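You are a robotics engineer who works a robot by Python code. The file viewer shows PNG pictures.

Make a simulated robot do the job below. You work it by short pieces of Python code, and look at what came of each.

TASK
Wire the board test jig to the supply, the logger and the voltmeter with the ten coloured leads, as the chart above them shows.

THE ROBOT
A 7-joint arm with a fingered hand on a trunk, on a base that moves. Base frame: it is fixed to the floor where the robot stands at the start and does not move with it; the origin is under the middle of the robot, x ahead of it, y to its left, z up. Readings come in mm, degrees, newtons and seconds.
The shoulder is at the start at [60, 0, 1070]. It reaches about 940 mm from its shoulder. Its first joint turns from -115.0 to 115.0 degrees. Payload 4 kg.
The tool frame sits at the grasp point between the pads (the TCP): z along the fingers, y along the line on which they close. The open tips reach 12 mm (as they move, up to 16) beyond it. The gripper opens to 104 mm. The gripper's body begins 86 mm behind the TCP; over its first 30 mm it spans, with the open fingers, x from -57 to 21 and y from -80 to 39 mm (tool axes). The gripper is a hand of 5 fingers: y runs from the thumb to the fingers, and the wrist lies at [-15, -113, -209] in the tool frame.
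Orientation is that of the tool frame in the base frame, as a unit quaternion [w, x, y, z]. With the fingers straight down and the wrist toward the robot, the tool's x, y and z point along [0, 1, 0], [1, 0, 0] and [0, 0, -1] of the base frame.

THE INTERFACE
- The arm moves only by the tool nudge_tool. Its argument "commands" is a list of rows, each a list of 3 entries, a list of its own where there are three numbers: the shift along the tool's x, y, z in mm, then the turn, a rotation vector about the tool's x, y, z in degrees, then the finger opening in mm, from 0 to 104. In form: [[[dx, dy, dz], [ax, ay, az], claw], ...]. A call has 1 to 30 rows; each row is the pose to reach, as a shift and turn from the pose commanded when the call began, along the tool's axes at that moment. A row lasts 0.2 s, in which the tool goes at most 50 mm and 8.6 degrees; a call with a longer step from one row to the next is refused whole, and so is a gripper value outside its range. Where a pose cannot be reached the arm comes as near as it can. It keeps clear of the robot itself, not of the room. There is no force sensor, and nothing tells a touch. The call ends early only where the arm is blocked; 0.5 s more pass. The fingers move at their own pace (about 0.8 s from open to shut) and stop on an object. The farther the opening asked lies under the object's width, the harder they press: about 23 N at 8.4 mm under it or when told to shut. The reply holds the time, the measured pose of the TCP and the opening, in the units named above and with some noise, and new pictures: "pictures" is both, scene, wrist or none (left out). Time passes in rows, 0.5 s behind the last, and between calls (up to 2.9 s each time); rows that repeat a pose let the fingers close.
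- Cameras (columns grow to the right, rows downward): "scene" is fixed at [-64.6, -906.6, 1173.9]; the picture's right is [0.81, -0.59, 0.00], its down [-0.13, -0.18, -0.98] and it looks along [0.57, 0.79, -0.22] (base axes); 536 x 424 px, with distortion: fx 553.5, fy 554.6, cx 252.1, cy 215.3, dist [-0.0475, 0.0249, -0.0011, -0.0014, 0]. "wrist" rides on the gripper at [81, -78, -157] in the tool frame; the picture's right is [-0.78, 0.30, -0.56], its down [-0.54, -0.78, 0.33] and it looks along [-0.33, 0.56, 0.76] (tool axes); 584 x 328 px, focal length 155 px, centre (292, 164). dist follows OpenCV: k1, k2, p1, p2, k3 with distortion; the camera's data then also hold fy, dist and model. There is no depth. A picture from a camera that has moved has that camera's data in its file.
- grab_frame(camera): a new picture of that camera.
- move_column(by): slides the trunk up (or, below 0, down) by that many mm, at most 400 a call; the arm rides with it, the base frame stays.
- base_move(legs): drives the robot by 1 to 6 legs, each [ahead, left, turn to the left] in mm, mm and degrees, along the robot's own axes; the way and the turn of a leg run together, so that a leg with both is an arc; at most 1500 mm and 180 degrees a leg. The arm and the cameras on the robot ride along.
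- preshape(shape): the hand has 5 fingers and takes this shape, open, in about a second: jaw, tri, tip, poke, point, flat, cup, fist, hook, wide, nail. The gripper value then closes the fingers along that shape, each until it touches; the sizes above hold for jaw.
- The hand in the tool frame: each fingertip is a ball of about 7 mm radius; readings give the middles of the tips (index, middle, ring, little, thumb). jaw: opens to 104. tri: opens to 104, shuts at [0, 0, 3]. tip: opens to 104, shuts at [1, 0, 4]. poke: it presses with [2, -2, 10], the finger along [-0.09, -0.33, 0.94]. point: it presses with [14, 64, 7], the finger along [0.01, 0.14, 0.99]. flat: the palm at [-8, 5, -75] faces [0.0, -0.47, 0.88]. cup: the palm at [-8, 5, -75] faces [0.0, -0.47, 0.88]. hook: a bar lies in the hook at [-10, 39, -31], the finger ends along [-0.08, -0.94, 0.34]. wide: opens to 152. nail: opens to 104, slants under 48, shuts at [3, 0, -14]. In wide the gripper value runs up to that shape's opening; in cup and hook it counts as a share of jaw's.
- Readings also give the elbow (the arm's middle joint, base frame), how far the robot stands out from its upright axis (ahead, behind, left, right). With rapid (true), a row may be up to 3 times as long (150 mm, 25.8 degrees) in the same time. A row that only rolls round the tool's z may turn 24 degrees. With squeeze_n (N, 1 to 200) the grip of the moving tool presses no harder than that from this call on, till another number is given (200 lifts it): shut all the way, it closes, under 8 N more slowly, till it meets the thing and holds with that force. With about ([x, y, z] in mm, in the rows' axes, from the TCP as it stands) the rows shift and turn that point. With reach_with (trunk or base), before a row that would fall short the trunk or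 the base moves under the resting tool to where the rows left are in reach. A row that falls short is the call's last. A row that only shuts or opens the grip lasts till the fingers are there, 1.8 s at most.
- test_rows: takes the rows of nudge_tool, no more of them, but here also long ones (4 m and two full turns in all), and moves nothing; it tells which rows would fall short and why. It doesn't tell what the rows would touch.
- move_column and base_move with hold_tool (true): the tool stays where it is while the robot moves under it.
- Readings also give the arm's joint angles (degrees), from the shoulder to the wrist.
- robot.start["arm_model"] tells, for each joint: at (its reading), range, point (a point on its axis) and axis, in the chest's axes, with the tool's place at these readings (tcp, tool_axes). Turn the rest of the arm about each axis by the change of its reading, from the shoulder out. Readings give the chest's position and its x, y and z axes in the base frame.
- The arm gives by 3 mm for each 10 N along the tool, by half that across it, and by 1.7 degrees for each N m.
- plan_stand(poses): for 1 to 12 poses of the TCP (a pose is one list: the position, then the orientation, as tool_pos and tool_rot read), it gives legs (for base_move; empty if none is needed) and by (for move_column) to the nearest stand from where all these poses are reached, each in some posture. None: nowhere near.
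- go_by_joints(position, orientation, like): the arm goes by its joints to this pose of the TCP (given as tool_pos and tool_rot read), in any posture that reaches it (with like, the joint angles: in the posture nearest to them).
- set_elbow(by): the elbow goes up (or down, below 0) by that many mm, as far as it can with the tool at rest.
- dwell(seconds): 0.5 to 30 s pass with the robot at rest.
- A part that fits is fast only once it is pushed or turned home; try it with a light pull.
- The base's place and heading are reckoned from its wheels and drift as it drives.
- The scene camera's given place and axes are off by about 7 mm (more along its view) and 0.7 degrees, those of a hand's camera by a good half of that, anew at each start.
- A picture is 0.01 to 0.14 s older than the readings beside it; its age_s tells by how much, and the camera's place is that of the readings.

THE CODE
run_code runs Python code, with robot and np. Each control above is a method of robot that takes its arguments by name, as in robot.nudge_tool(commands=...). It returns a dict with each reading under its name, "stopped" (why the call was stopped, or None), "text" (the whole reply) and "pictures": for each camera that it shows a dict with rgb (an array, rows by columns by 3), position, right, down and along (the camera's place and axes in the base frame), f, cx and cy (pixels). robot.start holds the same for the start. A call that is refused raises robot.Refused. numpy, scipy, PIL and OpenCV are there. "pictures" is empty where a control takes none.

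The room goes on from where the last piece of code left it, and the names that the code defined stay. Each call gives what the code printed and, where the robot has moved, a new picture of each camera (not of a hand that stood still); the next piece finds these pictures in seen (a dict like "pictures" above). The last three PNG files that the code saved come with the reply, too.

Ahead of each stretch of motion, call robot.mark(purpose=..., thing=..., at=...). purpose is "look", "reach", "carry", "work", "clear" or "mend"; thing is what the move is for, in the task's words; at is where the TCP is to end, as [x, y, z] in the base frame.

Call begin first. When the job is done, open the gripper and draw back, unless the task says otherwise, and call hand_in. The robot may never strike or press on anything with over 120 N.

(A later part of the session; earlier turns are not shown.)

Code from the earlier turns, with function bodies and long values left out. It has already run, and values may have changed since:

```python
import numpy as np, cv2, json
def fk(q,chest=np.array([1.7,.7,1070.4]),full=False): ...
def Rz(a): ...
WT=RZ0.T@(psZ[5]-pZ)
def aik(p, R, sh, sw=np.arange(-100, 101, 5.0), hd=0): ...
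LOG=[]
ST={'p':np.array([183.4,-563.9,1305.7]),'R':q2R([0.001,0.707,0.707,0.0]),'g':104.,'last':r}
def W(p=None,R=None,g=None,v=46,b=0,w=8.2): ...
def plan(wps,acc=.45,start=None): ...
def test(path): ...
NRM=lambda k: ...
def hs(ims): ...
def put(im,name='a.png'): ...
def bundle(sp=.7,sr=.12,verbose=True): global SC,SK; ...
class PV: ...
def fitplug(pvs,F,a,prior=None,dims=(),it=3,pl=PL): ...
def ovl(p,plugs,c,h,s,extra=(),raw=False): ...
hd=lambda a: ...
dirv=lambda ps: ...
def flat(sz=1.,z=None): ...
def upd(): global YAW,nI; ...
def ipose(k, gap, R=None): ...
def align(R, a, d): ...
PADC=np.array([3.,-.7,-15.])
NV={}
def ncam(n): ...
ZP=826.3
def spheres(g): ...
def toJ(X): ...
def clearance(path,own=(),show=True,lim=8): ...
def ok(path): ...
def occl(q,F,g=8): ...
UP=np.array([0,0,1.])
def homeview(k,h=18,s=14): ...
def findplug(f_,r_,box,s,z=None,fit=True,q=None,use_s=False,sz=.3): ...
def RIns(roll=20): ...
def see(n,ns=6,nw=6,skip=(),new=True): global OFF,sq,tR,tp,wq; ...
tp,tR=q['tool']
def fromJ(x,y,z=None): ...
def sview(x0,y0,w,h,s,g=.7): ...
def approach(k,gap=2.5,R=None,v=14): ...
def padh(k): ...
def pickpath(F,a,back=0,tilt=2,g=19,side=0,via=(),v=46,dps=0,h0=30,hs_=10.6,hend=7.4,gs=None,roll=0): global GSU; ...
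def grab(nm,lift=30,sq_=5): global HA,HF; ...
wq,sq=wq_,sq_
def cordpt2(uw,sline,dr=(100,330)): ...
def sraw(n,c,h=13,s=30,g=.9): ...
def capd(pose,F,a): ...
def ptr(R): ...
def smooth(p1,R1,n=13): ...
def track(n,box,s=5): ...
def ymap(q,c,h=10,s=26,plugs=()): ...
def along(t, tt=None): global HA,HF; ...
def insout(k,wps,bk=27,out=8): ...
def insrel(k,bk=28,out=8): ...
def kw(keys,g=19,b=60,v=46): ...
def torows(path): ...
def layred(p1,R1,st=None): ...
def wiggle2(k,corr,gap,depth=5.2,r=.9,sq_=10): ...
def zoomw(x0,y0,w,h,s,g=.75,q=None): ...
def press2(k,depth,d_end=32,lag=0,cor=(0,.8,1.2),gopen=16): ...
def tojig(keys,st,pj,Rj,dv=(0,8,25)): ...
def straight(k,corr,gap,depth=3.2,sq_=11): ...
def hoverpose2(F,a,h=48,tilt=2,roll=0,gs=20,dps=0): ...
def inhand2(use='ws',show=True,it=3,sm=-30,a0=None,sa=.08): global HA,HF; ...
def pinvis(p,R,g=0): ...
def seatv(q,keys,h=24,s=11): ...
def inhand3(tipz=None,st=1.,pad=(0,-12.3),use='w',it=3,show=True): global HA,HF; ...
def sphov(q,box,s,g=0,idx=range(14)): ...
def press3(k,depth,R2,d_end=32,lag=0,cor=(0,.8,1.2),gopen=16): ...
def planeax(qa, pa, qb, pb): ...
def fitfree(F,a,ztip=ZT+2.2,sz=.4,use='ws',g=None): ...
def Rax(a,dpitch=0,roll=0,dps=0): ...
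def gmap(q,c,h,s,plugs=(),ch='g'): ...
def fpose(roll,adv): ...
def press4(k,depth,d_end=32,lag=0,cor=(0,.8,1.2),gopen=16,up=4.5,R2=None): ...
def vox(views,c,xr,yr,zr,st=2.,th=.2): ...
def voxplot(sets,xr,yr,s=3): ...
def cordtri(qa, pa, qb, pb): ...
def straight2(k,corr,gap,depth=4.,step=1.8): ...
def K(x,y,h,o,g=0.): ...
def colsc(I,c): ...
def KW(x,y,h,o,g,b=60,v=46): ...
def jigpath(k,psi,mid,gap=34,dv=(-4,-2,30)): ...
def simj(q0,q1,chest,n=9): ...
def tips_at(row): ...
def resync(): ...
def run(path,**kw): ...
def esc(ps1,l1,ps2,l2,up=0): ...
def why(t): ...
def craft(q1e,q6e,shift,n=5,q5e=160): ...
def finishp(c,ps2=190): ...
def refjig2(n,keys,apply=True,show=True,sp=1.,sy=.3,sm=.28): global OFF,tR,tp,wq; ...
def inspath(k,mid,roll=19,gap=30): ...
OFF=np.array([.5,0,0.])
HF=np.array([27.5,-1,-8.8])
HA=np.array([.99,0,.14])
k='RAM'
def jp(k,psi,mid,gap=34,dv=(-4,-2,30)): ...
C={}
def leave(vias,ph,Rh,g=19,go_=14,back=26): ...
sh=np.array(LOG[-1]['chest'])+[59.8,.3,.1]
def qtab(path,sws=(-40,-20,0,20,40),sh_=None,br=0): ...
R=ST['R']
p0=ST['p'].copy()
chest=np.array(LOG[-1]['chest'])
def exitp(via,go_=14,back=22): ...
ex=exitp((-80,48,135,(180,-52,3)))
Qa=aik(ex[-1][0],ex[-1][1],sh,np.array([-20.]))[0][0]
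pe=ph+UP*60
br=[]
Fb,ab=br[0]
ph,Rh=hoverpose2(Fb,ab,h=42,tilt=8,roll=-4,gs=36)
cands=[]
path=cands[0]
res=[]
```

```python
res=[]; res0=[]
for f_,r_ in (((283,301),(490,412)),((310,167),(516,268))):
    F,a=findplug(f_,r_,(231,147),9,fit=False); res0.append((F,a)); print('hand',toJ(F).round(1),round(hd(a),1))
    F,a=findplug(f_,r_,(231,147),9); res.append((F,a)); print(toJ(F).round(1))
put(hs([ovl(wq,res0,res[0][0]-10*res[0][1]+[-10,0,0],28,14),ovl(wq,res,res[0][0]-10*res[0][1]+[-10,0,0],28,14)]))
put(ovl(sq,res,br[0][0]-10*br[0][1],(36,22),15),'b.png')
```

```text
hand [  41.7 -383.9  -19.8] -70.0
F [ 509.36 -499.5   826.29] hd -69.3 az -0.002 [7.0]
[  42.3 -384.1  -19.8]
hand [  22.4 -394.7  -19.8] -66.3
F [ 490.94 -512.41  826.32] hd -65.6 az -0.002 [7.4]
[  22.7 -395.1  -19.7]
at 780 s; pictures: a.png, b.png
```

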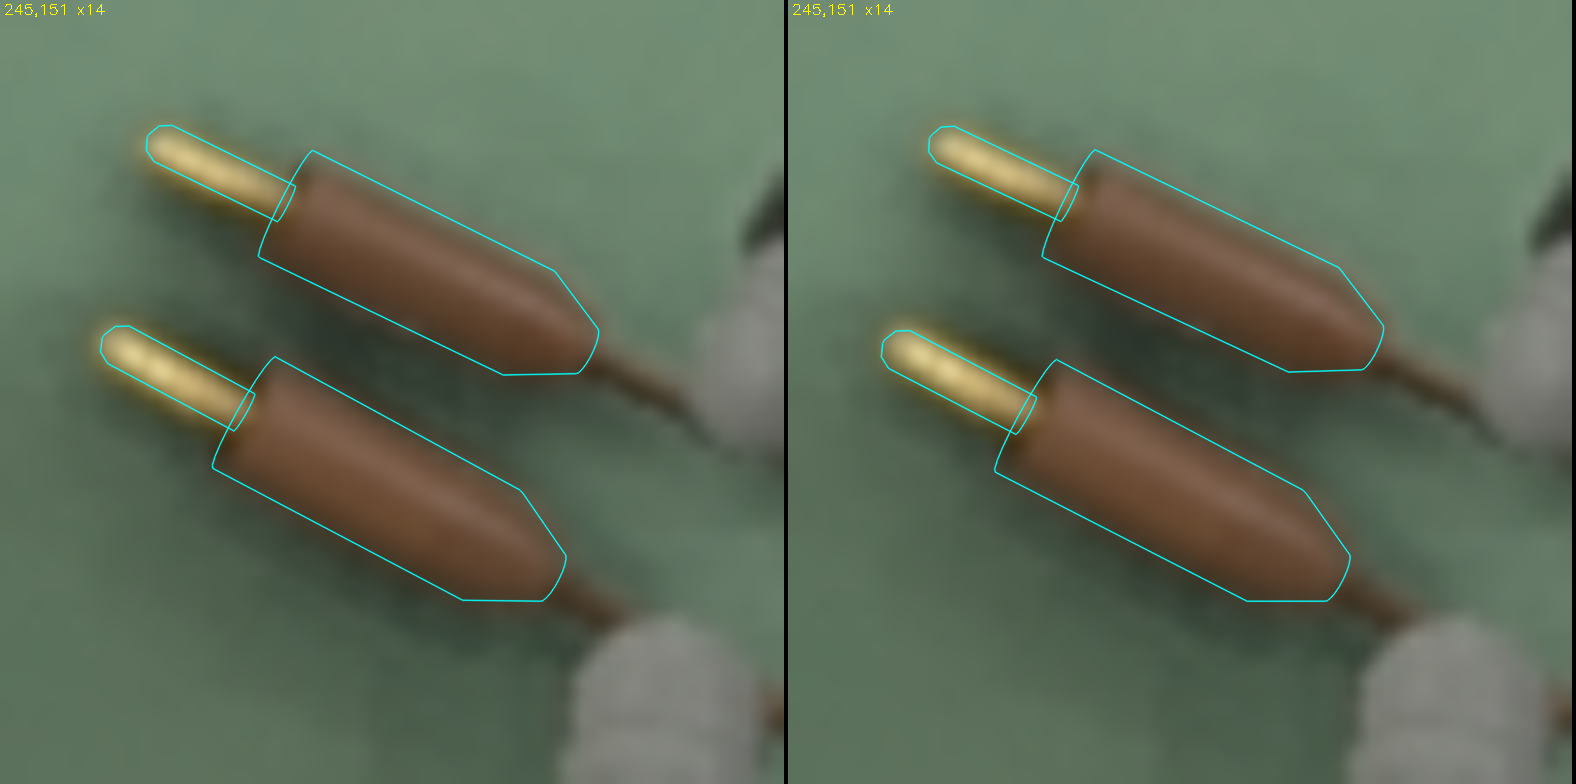

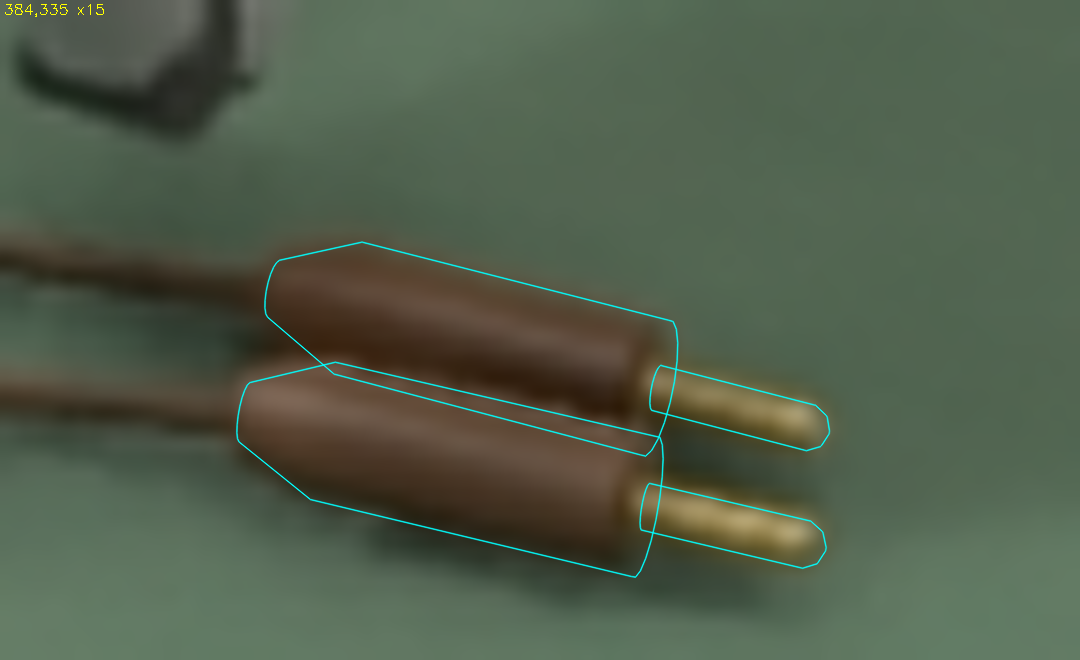

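```python
Fb,ab=res[0]; TW=res[1]
path=pickpath(Fb,ab,back=20,tilt=8,roll=-3,g=19,hs_=10.4,hend=7.1,gs=23.5,h0=26)
ok(path)
robot.mark(purpose='reach',thing='brown lead, first plug',at=[float(v) for v in path[-1][0]])
run(path)
see('b_d',5,6)
put(hs([ovl(wq,res,Fb-15*ab,34,11),ovl(sq,res,Fb-10*ab,(36,26),12)]))
```

```text
t=781.7 cmd=[ 500.6 -476.1  812.4] d=[-0.6  1.8  1.1] dr=[ 0.1  0.1 -0.2] gw=19.1 idx=[  2.8  17.1 -14.1] th=[  3.2 -17.1 -15.7] q=[ 12 101 -51  42  29  66 130] ch=1292.0 
b_d OFF [-0.1  1.3  1.6] dR [ 0.1  0.2 -0.1] nsock 0 vents []
at 782 s; pictures: scene, wrist, a.png
```

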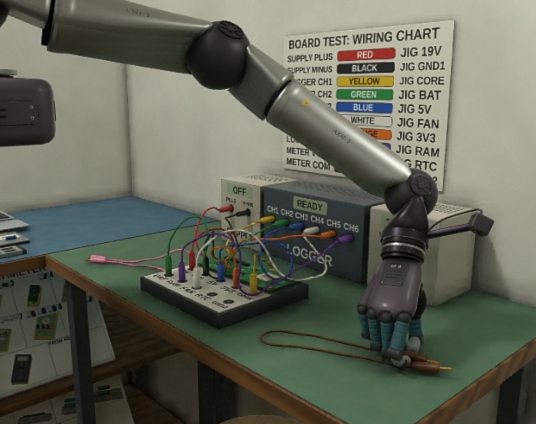

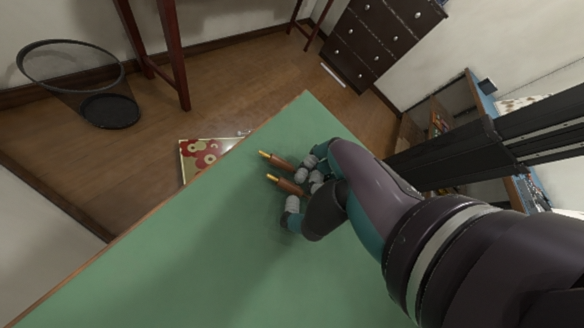

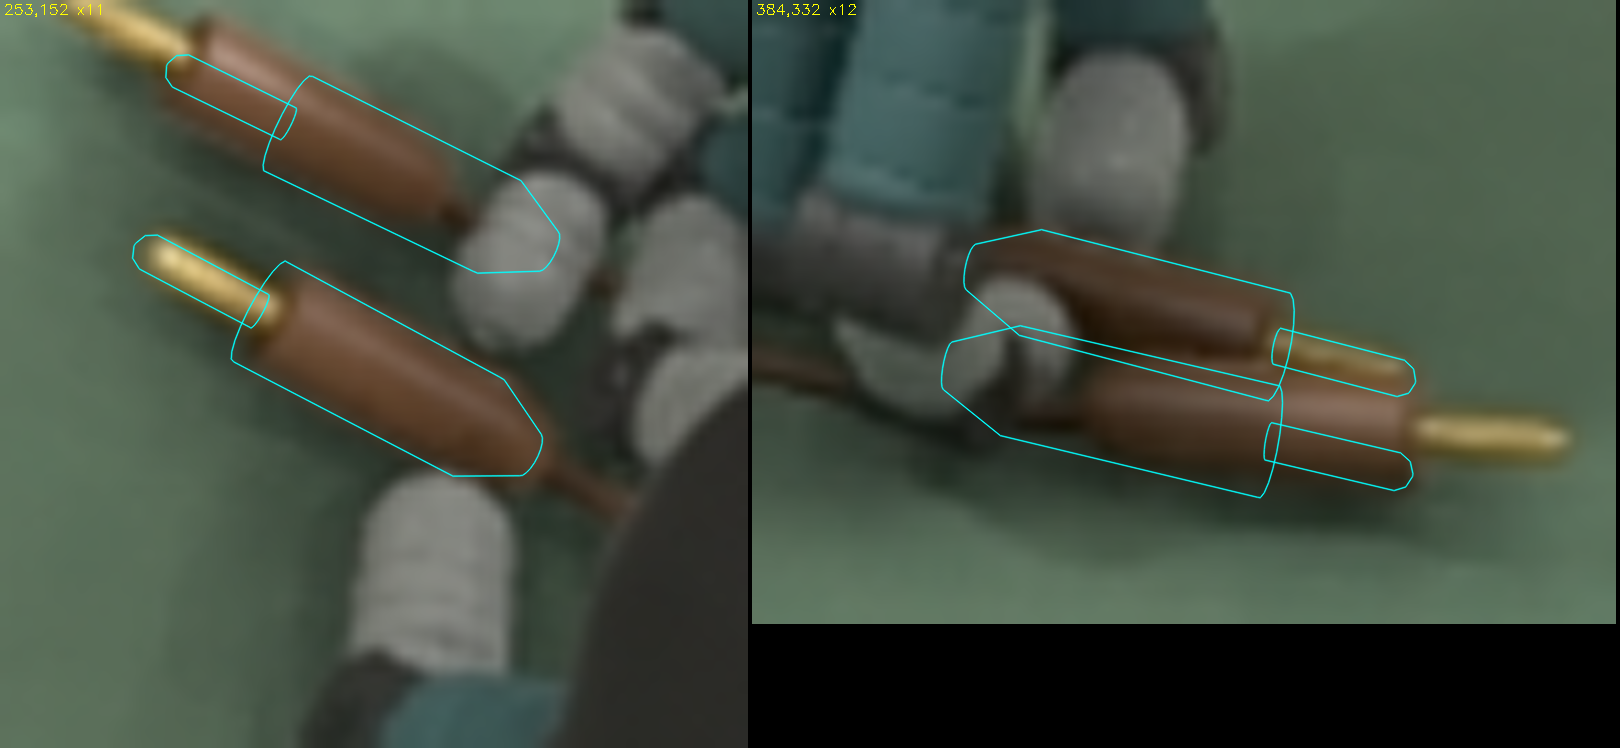

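```python
robot.mark(purpose='carry',thing='brown plug to meter socket COM',at=[float(v) for v in SK['COM']])
GSU=22.5
grab('b_g')
inhand2(a0=np.array([.99,0,.12]))
```

```text
t=783.2 cmd=[ 500.6 -476.1  812.4] d=[-1.3 -1.1  2. ] dr=[ 0.1  0.1 -0.2] gw=9.0 idx=[  3.8  11.1 -14.3] th=[  2.2 -12.5 -16.6] q=[ 12 101 -51  42  29  66 130] ch=1292.0 
t=784.7 cmd=[ 500.6 -476.1  842.4] d=[-0.3  0.9  0.7] dr=[ 0.3 -0.  -0.1] gw=8.3 idx=[  3.9  10.2 -14. ] th=[  3.5 -13.7 -16.3] q=[ 10  97 -51  47  28  66 128] ch=1292.4 
b_g OFF [0.2 0.1 1.2] dR [0.1 0.1 0.1] nsock 0 vents []
HF [27.25 -0.39 -9.61] HA [ 0.99 -0.01  0.13] tip [42.12 -0.59 -7.64] at pads [  3.    -0.08 -12.83] sd [0.17 0.23 0.21 0.32 0.37] [10.7, 6.7]
at 785 s; pictures: scene, wrist, a.png
```

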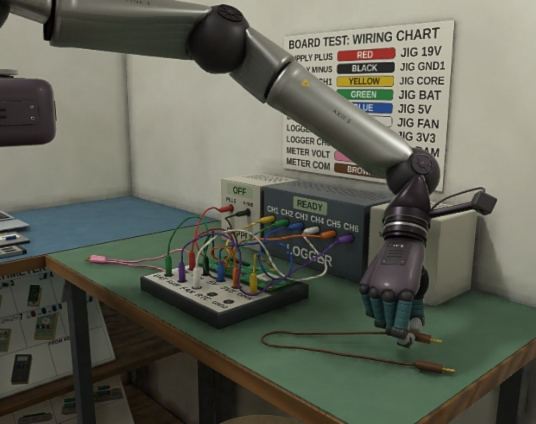

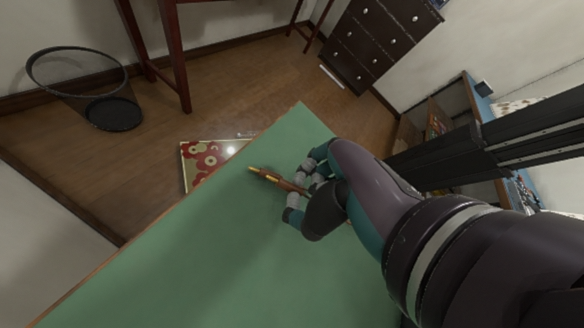

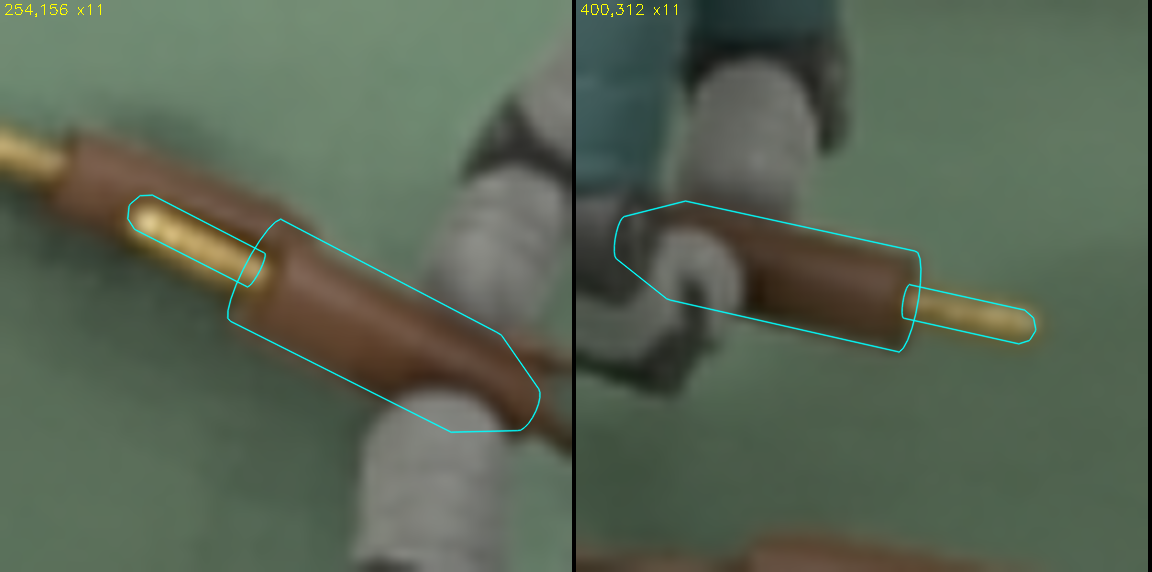

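```python
k='COM'
for roll in (33,28):
    Ri=align(RIns(roll),HA,-NRM(k)); pi=ipose(k,30,Ri)-OFF
    path=plan([KW(65,-325,95,(-42,10,10),0,b=50,v=26),W(pi+NRM(k)*14+UP*6,Ri,0,v=26,b=14),W(pi,Ri,0,v=12)])
    ext=path+[(ipose(k,g_,Ri)-OFF,Ri,0.) for g_ in (10,-8,-10)]
    print(roll,len(path),why(test(ext))); clearance(ext[2:],lim=15); C[roll]=path
    qtab(ext[-1:])
```

```text
33 13 OK
14 rows; near: {'instr': (8.1, 13, (84, -83, -164))}
0 (9, 7, 33) -14 -34 -56 44 149 | -4 -17 -77 54 155 | 5 0 -95 64 155 | 15 17 -111 74 153 | 25 34 -127 83 148
28 13 OK
14 rows; near: {}
0 (9, 7, 28) -13 -34 -53 39 146 | -4 -17 -75 48 153 | 6 0 -92 59 154 | 17 17 -108 70 152 | 26 34 -124 79 147
at 785 s; pictures: scene, wrist
```

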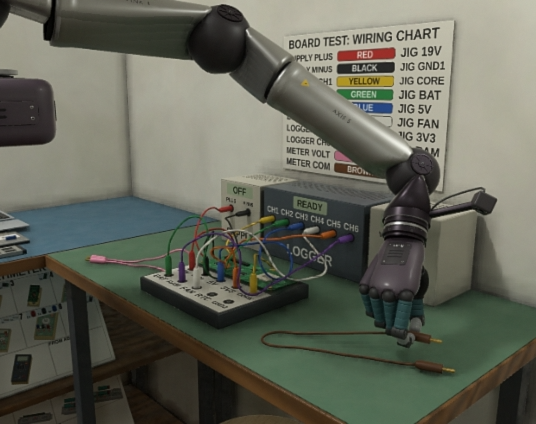

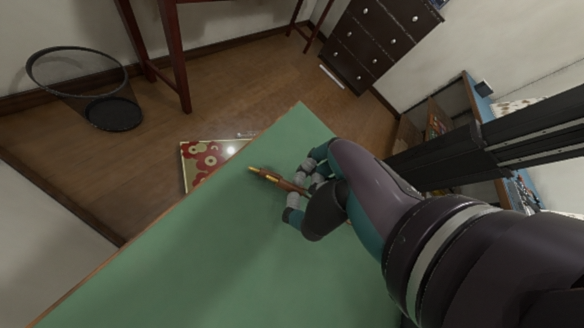

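```python
def vis(k,roll,gap,s=(15,7)):
    Ri=align(RIns(roll),HA,-NRM(k)); p=ipose(k,gap,Ri); S_=spheres(0); Cn=p+S_[:,:3]@Ri.T; out=[]
    for s_ in s:
        T=p+Ri@(HF+s_*HA); d=sq['position']-T; d/=np.linalg.norm(d); t=np.clip((Cn-T)@d,0,None); dist=np.linalg.norm(Cn-T-t[:,None]*d,axis=1)-S_[:,3]; j=dist.argmin(); out.append((round(float(dist[j]),1),tuple(int(v) for v in S_[j,:3])))
    return out
for kk in ('CH6','VOLT','COM'):
    for roll in (-10,0,10,19,28,33,38): print(kk,roll,vis(kk,roll,2.5))
```

```text
CH6 -10 [(1.0, (7, 37, -28)), (-0.1, (5, 27, -21))]
CH6 0 [(-3.0, (5, 27, -21)), (-4.8, (5, 27, -21))]
CH6 10 [(-3.6, (5, 27, -21)), (-5.8, (5, 27, -21))]
CH6 19 [(-0.3, (5, 27, -21)), (-1.6, (5, 27, -21))]
CH6 28 [(3.9, (5, 27, -21)), (2.0, (4, 19, -18))]
CH6 33 [(6.3, (5, 27, -21)), (3.5, (4, 19, -18))]
CH6 38 [(8.6, (5, 27, -21)), (5.1, (4, 19, -18))]
VOLT -10 [(1.6, (5, 27, -21)), (0.9, (4, 19, -18))]
VOLT 0 [(-3.3, (5, 27, -21)), (-3.6, (-12, 31, -26))]
VOLT 10 [(-6.7, (5, 27, -21)), (-4.6, (-12, 31, -26))]
VOLT 19 [(-2.9, (5, 27, -21)), (-2.8, (4, 19, -18))]
VOLT 28 [(1.5, (5, 27, -21)), (-0.2, (4, 19, -18))]
VOLT 33 [(3.9, (5, 27, -21)), (1.4, (4, 19, -18))]
VOLT 38 [(6.0, (4, 19, -18)), (3.0, (4, 19, -18))]
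COM -10 [(2.6, (5, 27, -21)), (1.1, (4, 19, -18))]
COM 0 [(-2.2, (5, 27, -21)), (-3.5, (-12, 31, -26))]
COM 10 [(-6.8, (5, 27, -21)), (-7.7, (-12, 31, -26))]
COM 19 [(-4.4, (5, 27, -21)), (-4.7, (4, 19, -18))]
COM 28 [(-0.1, (5, 27, -21)), (-2.0, (4, 19, -18))]
COM 33 [(2.3, (5, 27, -21)), (-0.3, (4, 19, -18))]
COM 38 [(3.8, (4, 19, -18)), (1.4, (4, 19, -18))]
at 785 s; pictures: none, as the robot has not moved
```

```python
path=C[33]
robot.mark(purpose='carry',thing='brown plug to meter socket COM',at=[float(v) for v in path[-1][0]])
run(path,squeeze_n=10)
see('b_i',8,8)
inhand2(show=False)
F=tp+tR@HF; a=tR@HA
put(hs([ovl(wq,[(F,a)],F+10*a,40,9,[('pt',[SK['COM'],SK['VOLT']],(255,0,0))]),ovl(sq,[(F,a)],F+15*a,28,13,[('pt',[SK['COM'],SK['VOLT']],(255,0,0))])]))
put(ymap(sq,F+8*a,10,26,[(F,a)]),'b.png')
```

```text
t=788.3 cmd=[ 605.6 -357.3  892.9] d=[-0.3  1.4  1. ] dr=[-0.3  0.2 -0.1] gw=6.9 idx=[  2.4   9.1 -13.8] th=[  2.1 -11.5 -15.4] q=[-33 111 -67  73   7  28 118] ch=1289.5 
b_i OFF [1.  1.6 0.3] dR [-0.3  0.2  0.2] nsock 0 vents [(2, 800, -107, 5.0)]
HF [25.82 -1.22 -9.42] HA [ 0.99 -0.06  0.12] tip [40.69 -2.08 -7.64] at pads [  3.     0.1  -12.16] sd [0.28 0.43 0.27 0.51 0.34] [6.2, 5.9]
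at 788 s; pictures: scene, wrist, a.png, b.png
```

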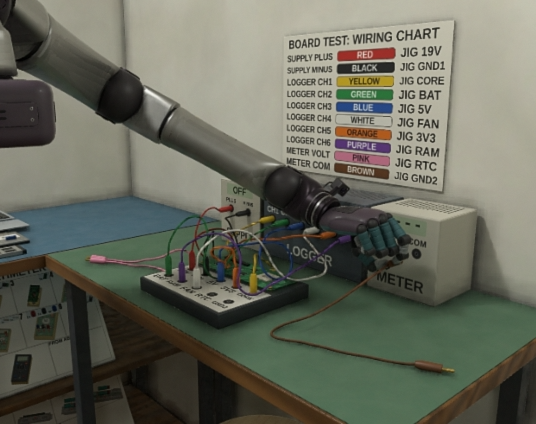

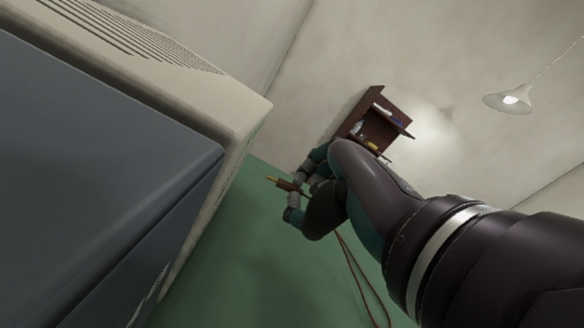

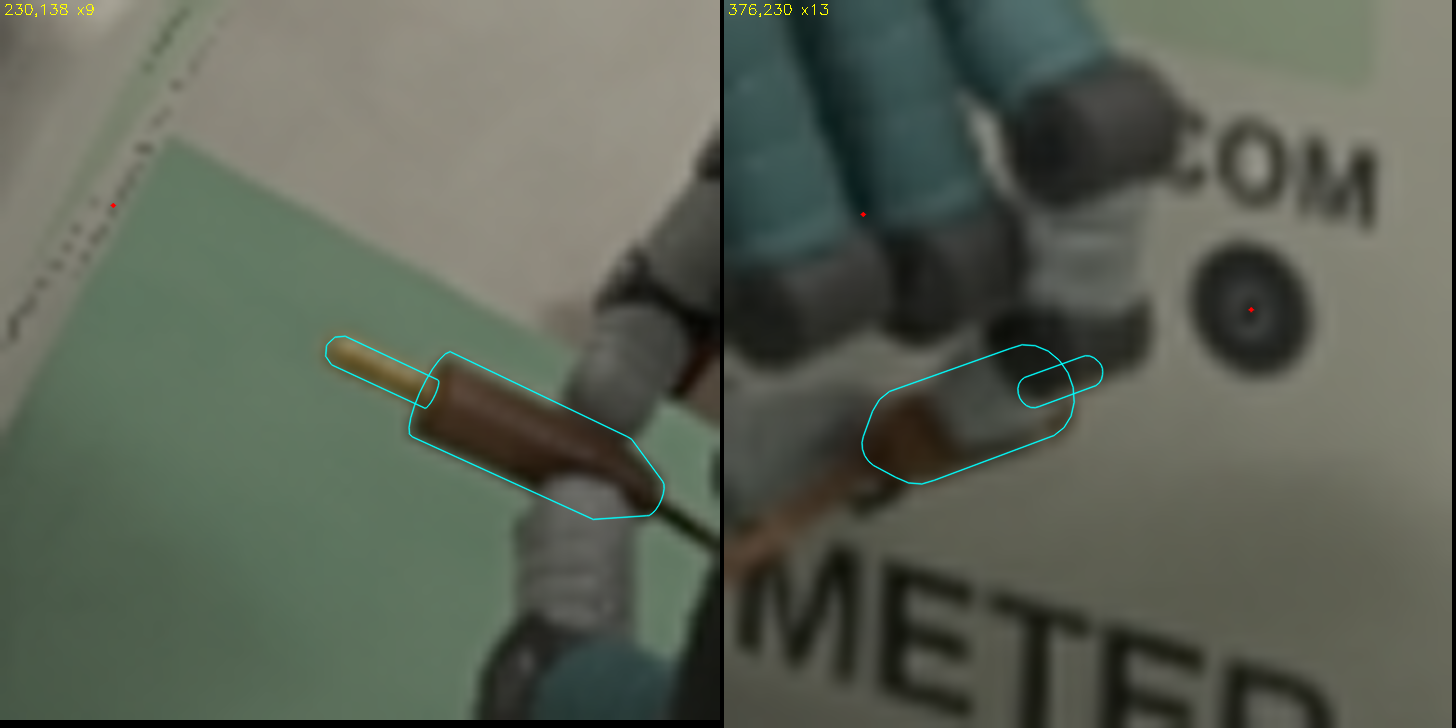

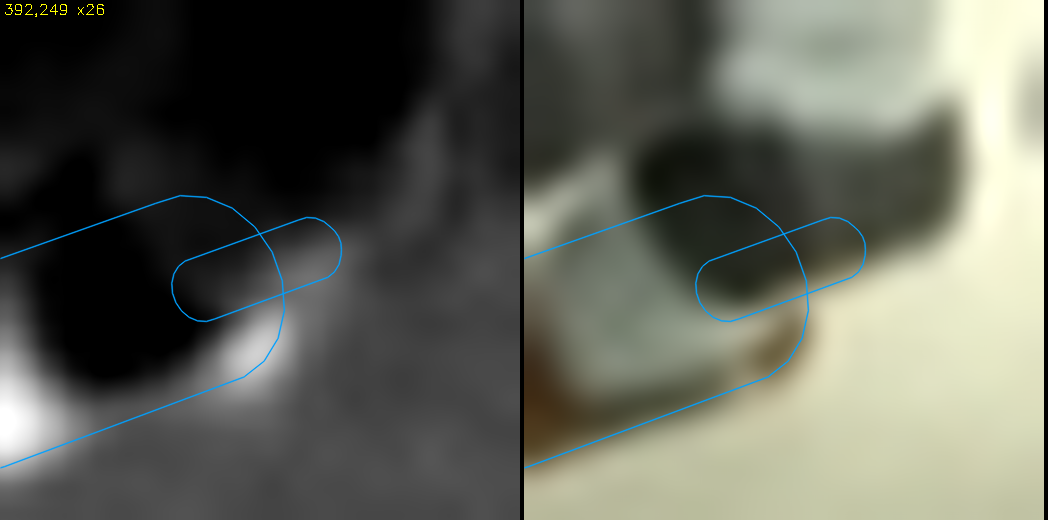

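```python
approach(k,2.5)
see('b_j',10,8)
inhand2(show=False)
F=tp+tR@HF; a=tR@HA; print('tip-mouth',(Rz(YAW).T@(F+15*a-SK[k]-.7*NRM(k))).round(2))
put(hs([ovl(wq,[(F,a)],F+0*a,26,14,[('pt',[SK['COM']],(255,0,0))]),ovl(sq,[(F,a)],F+8*a,16,22,[('pt',[SK['COM']],(255,0,0))])]))
put(hs([ymap(sq,F+8*a,10,26,[(F,a)]),sraw('b_j',F+8*a,10,26)]),'b.png')
```

```text
4 rows; near: {}
t=789.5 cmd=[ 633.3 -355.2  894.2] d=[-0.2  1.   0.1] dr=[-0.1  0.2  0.1] gw=6.9 idx=[  2.4   9.1 -13.8] th=[  2.1 -11.5 -15.4] q=[-29 111 -68  65   7  35 118] ch=1289.5 
b_j OFF [ 0.8  1.8 -0.1] dR [-0.1  0.1  0.4] nsock 0 vents [(1, 800, -12, 0.5), (2, 800, -99, 6.8)]
HF [32.11  0.2  -8.7 ] HA [ 0.99 -0.02  0.12] tip [47.01 -0.09 -6.96] at pads [  3.     0.77 -12.1 ] sd [1.54 0.95 0.59 0.79 0.62] [5.1, 7.2]
tip-mouth [ 3.55 -1.37  0.8 ]
at 790 s; pictures: scene, wrist, a.png, b.png
```

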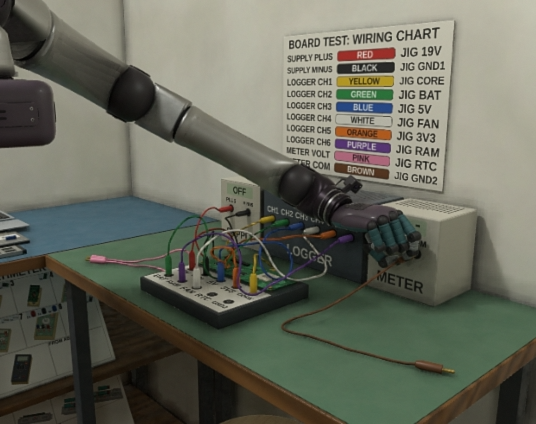

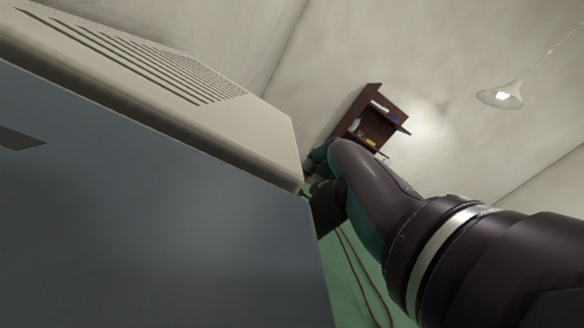

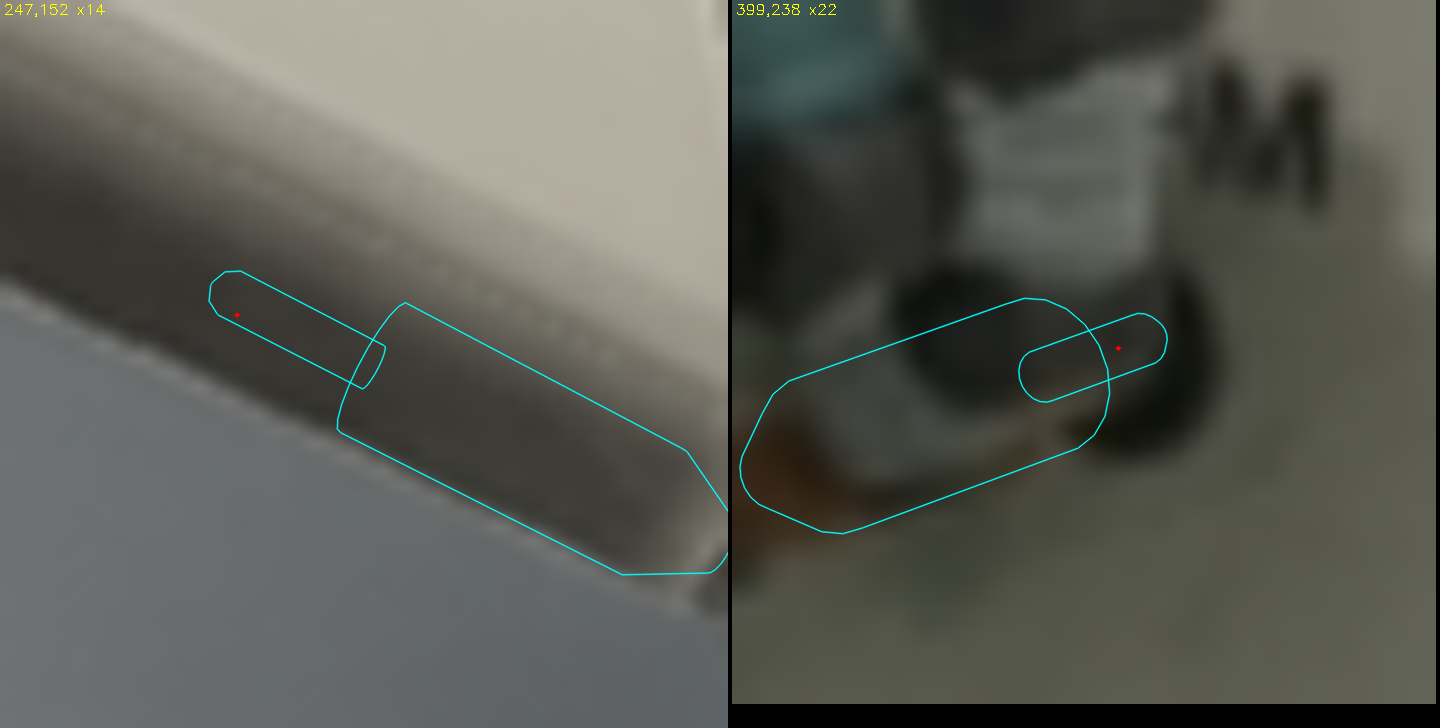

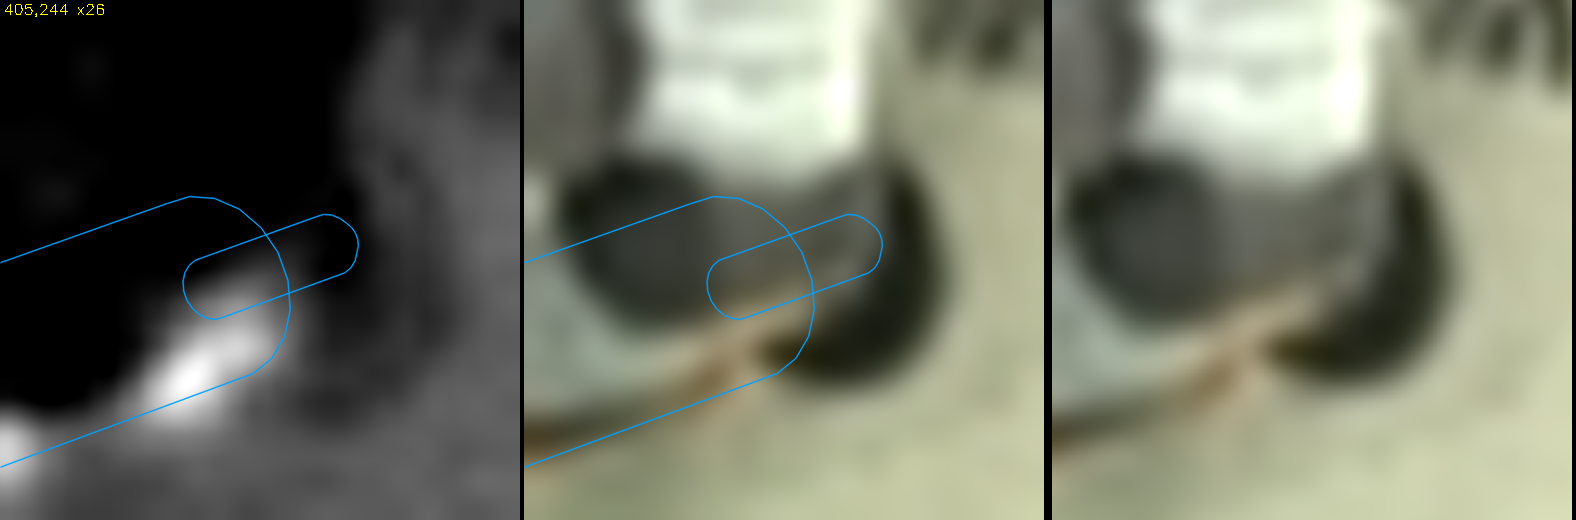

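```python
T_=np.array([40.69,-2.08,-7.64]); HF=np.array([25.82,-1.22,-9.42]); HA=(T_-HF)/np.linalg.norm(T_-HF)
F=tp+tR@HF; a=tR@HA; print('tip-mouth',(Rz(YAW).T@(F+15*a-SK[k]-.7*NRM(k))).round(2), NV['b_j']['pv'],Rz(YAW).T@a)
L=LOG[-1]; print('by readings',(Rz(YAW).T@(L['p']+L['R']@(T_+[.4,0,-.3])-SK[k]-.7*NRM(k))).round(2))
put(hs([ymap(sq,F+4*a,13,26,[(F,a)])]),'b.png')
put(ovl(sq,[(F,a)],F-2*a,18,24,[('pt',[SK['COM']],(255,0,0))]))
```

```text
tip-mouth [-2.69  0.51 -0.54] [ 0.55  0.64 -0.46 -0.01 -0.02 -0.01] [ 1.    0.01 -0.  ]
by readings [-3.36 -0.21 -0.07]
at 790 s; pictures: b.png, a.png
```

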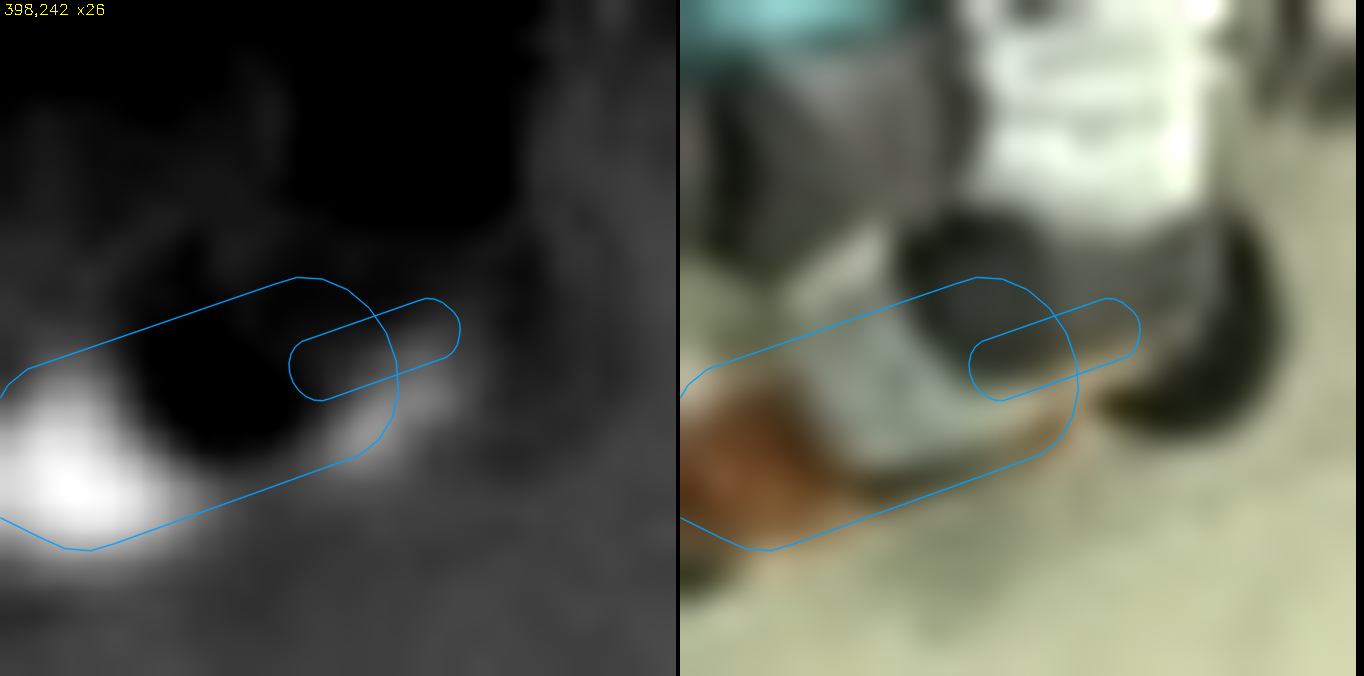

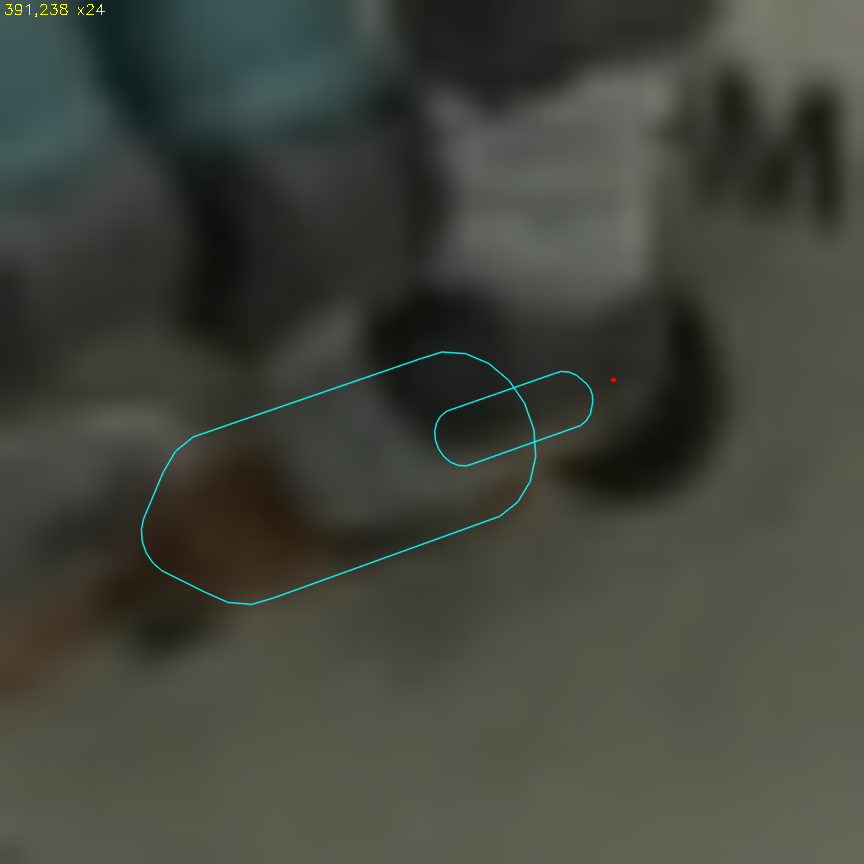

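```python
straight2(k,(0,-.3,.45),2.8,4.0)
see('b_k',10,4)
F=tp+tR@HF; a=tR@HA; print('tip-mouth',(Rz(YAW).T@(F+15*a-SK[k]-.7*NRM(k))).round(2))
tj,Rj_=ncam('b_j')['tool']
put(hs([sraw('b_j',tj+Rj_@(HF-18*HA),16,22),sraw('b_k',F-18*a,16,22)]),'b.png')
put(hs([ovl(sq,[(F,a)],F-10*a,18,20,[('pt',[SK['COM']],(255,0,0))]),zoomw(280,150,70,70,10)]))
```

```text
t=791.0 cmd=[ 640.1 -354.8  894.7] d=[-1.1  0.  -0.5] dr=[-0.1  0.2  0.1] gw=6.9 idx=[  2.4   9.1 -13.8] th=[  2.1 -11.5 -15.4] q=[-28 111 -69  63   7  36 118] ch=1289.5 
b_k OFF [ 0.9  1.3 -0.1] dR [-0.1  0.1  0.3] nsock 0 vents [(1, 800, -41238, 1.0), (2, 800, -103, 6.9)]
tip-mouth [ 4.11 -0.28 -0.02]
at 791 s; pictures: scene, wrist, b.png, a.png
```

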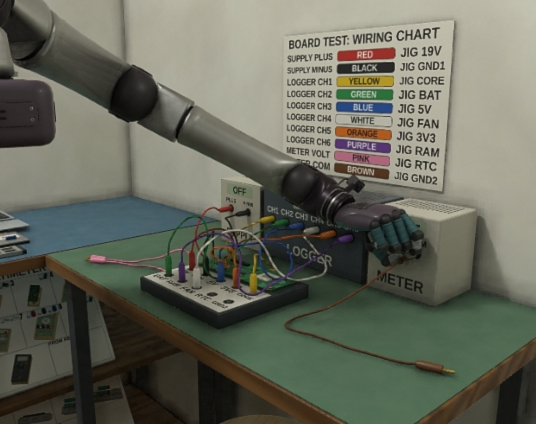

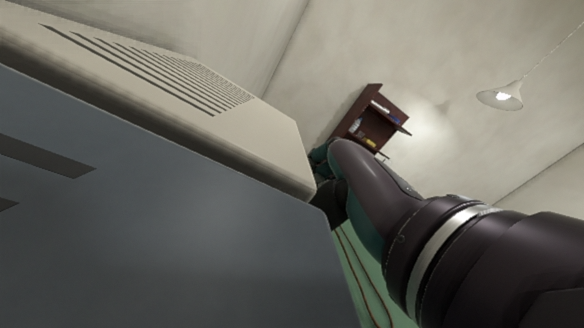

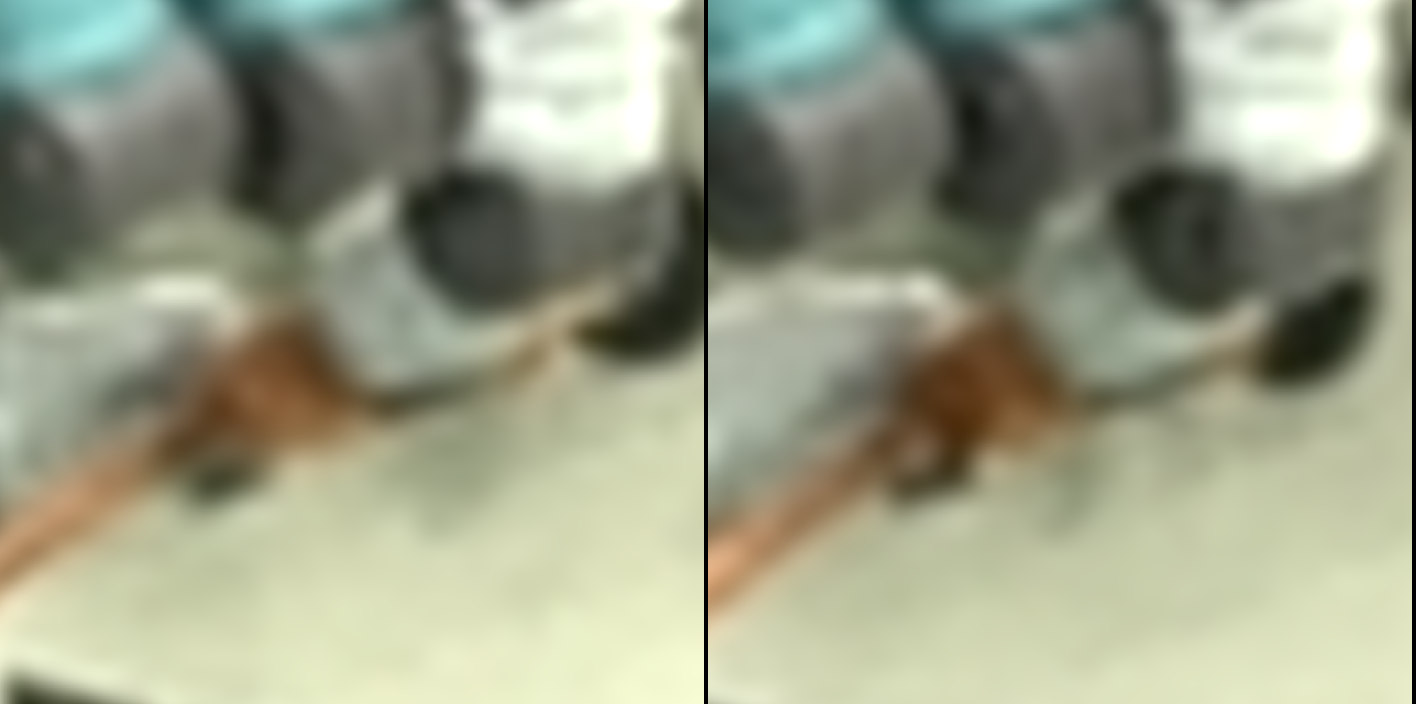

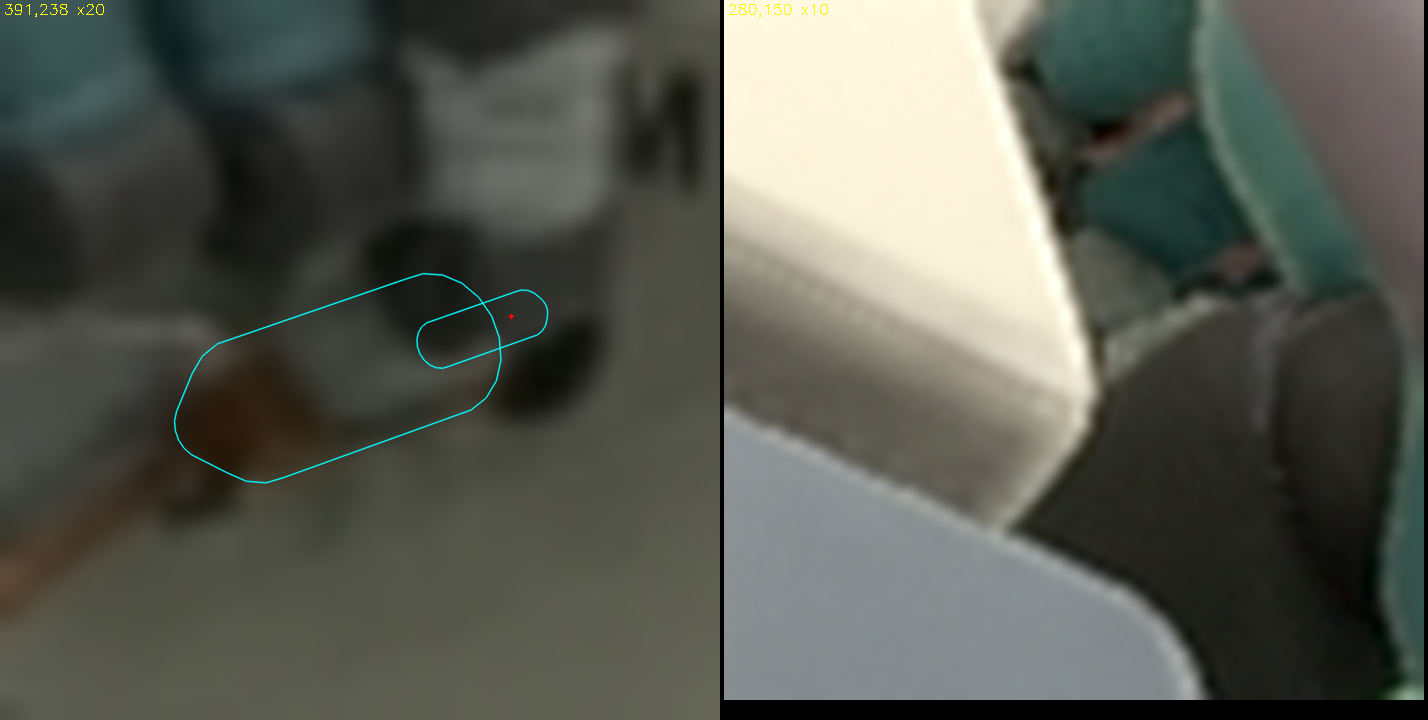

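```python
n=NRM(k); R=ST['R']; p0=ST['p'].copy()
run([(p0-n*d,R,0.) for d in (1.7,3.4,5.0)])
print('padh',padh(k))
see('b_l',8,3); F=tp+tR@HF; a=tR@HA; print('tip-mouth',(Rz(YAW).T@(F+15*a-SK[k]-.7*NRM(k))).round(2))
tj,Rj_=ncam('b_k')['tool']
put(hs([sraw('b_k',tj+Rj_@(HF-18*HA),16,22),sraw('b_l',F-18*a,16,22)]),'b.png')
```

```text
t=792.1 cmd=[ 645.  -354.3  894.7] d=[ 0.7  0.5 -1. ] dr=[0.  0.1 0.1] gw=6.9 idx=[  2.4   9.1 -13.8] th=[  2.1 -11.5 -15.4] q=[-28 111 -69  62   7  37 118] ch=1289.5 
padh 29.5
b_l OFF [0.9 2.1 0.3] dR [-0.2  0.1  0.3] nsock 0 vents [(1, 800, -33, 2.3), (2, 800, -101, 7.1)]
tip-mouth [9.22 0.45 0.33]
at 792 s; pictures: scene, wrist, b.png
```

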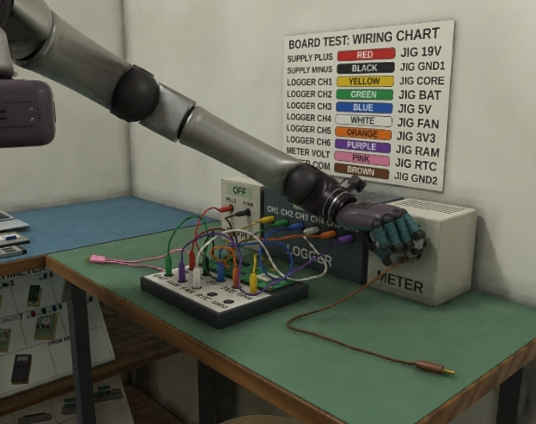

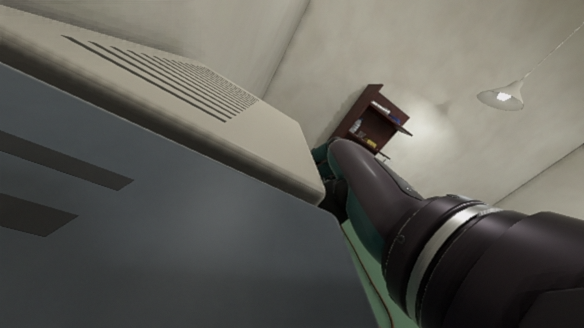

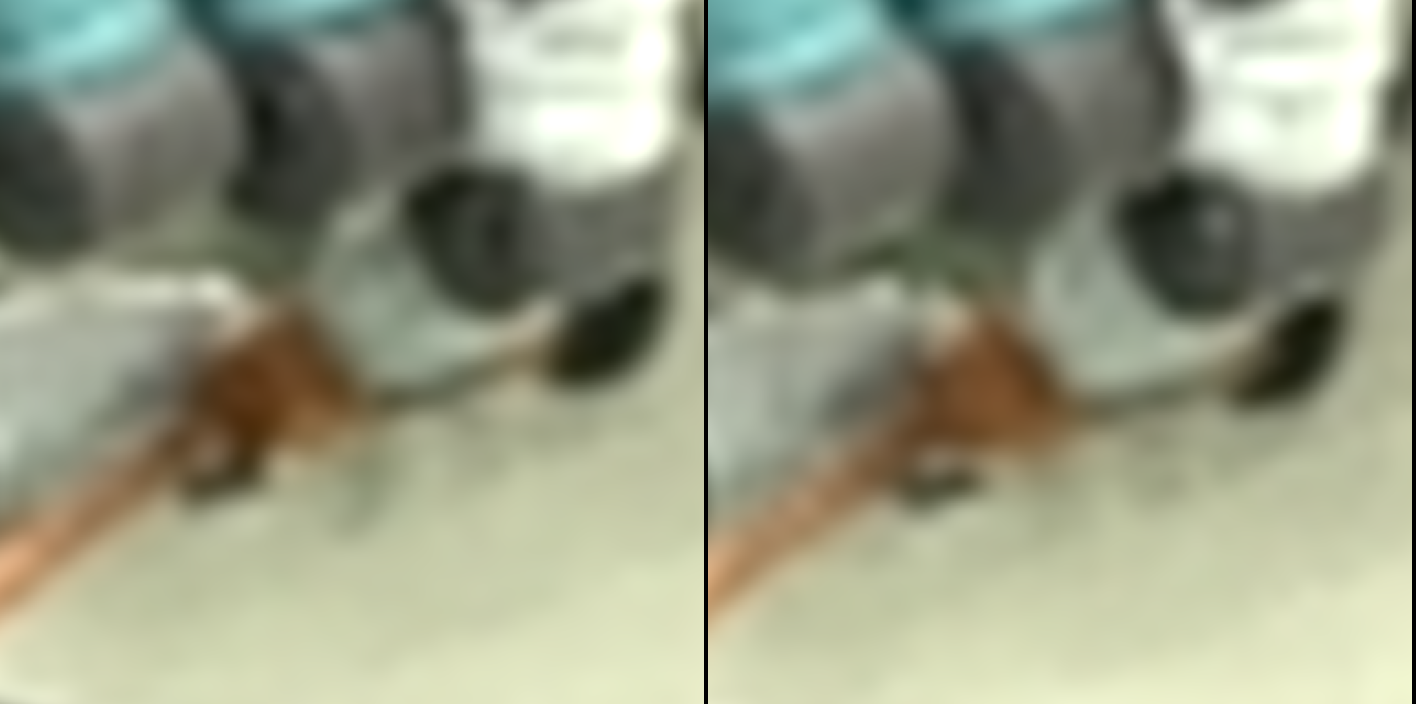

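```python
PP=press4(k,9.2,d_end=32,lag=0,cor=(0,.3,.8),gopen=15,up=.5)
see('b_p',8,3)
put(hs([sraw('b_p',SK[k]+18*NRM(k),18,20),homeview(k,18,20)]),'b.png')
```

```text
t=796.4 cmd=[ 642.4 -356.5  893.5] d=[-4.9 -3.4 -0.6] dr=[-0.1  0.1 -0.2] gw=0.0 idx=[  4.8   0.3 -14.4] th=[  1.8  -6.6 -15.7] q=[-28 111 -69  63   7  37 118] ch=1289.3 
padh 38.2 [-38.9  -4.3   0.3]
b_p OFF [-3.5 -0.9 -0.6] dR [-0.2  0.1  0.1] nsock 0 vents [(1, 417, -12, 0.5), (2, 800, -103, 6.5)]
at 796 s; pictures: scene, wrist, b.png
```

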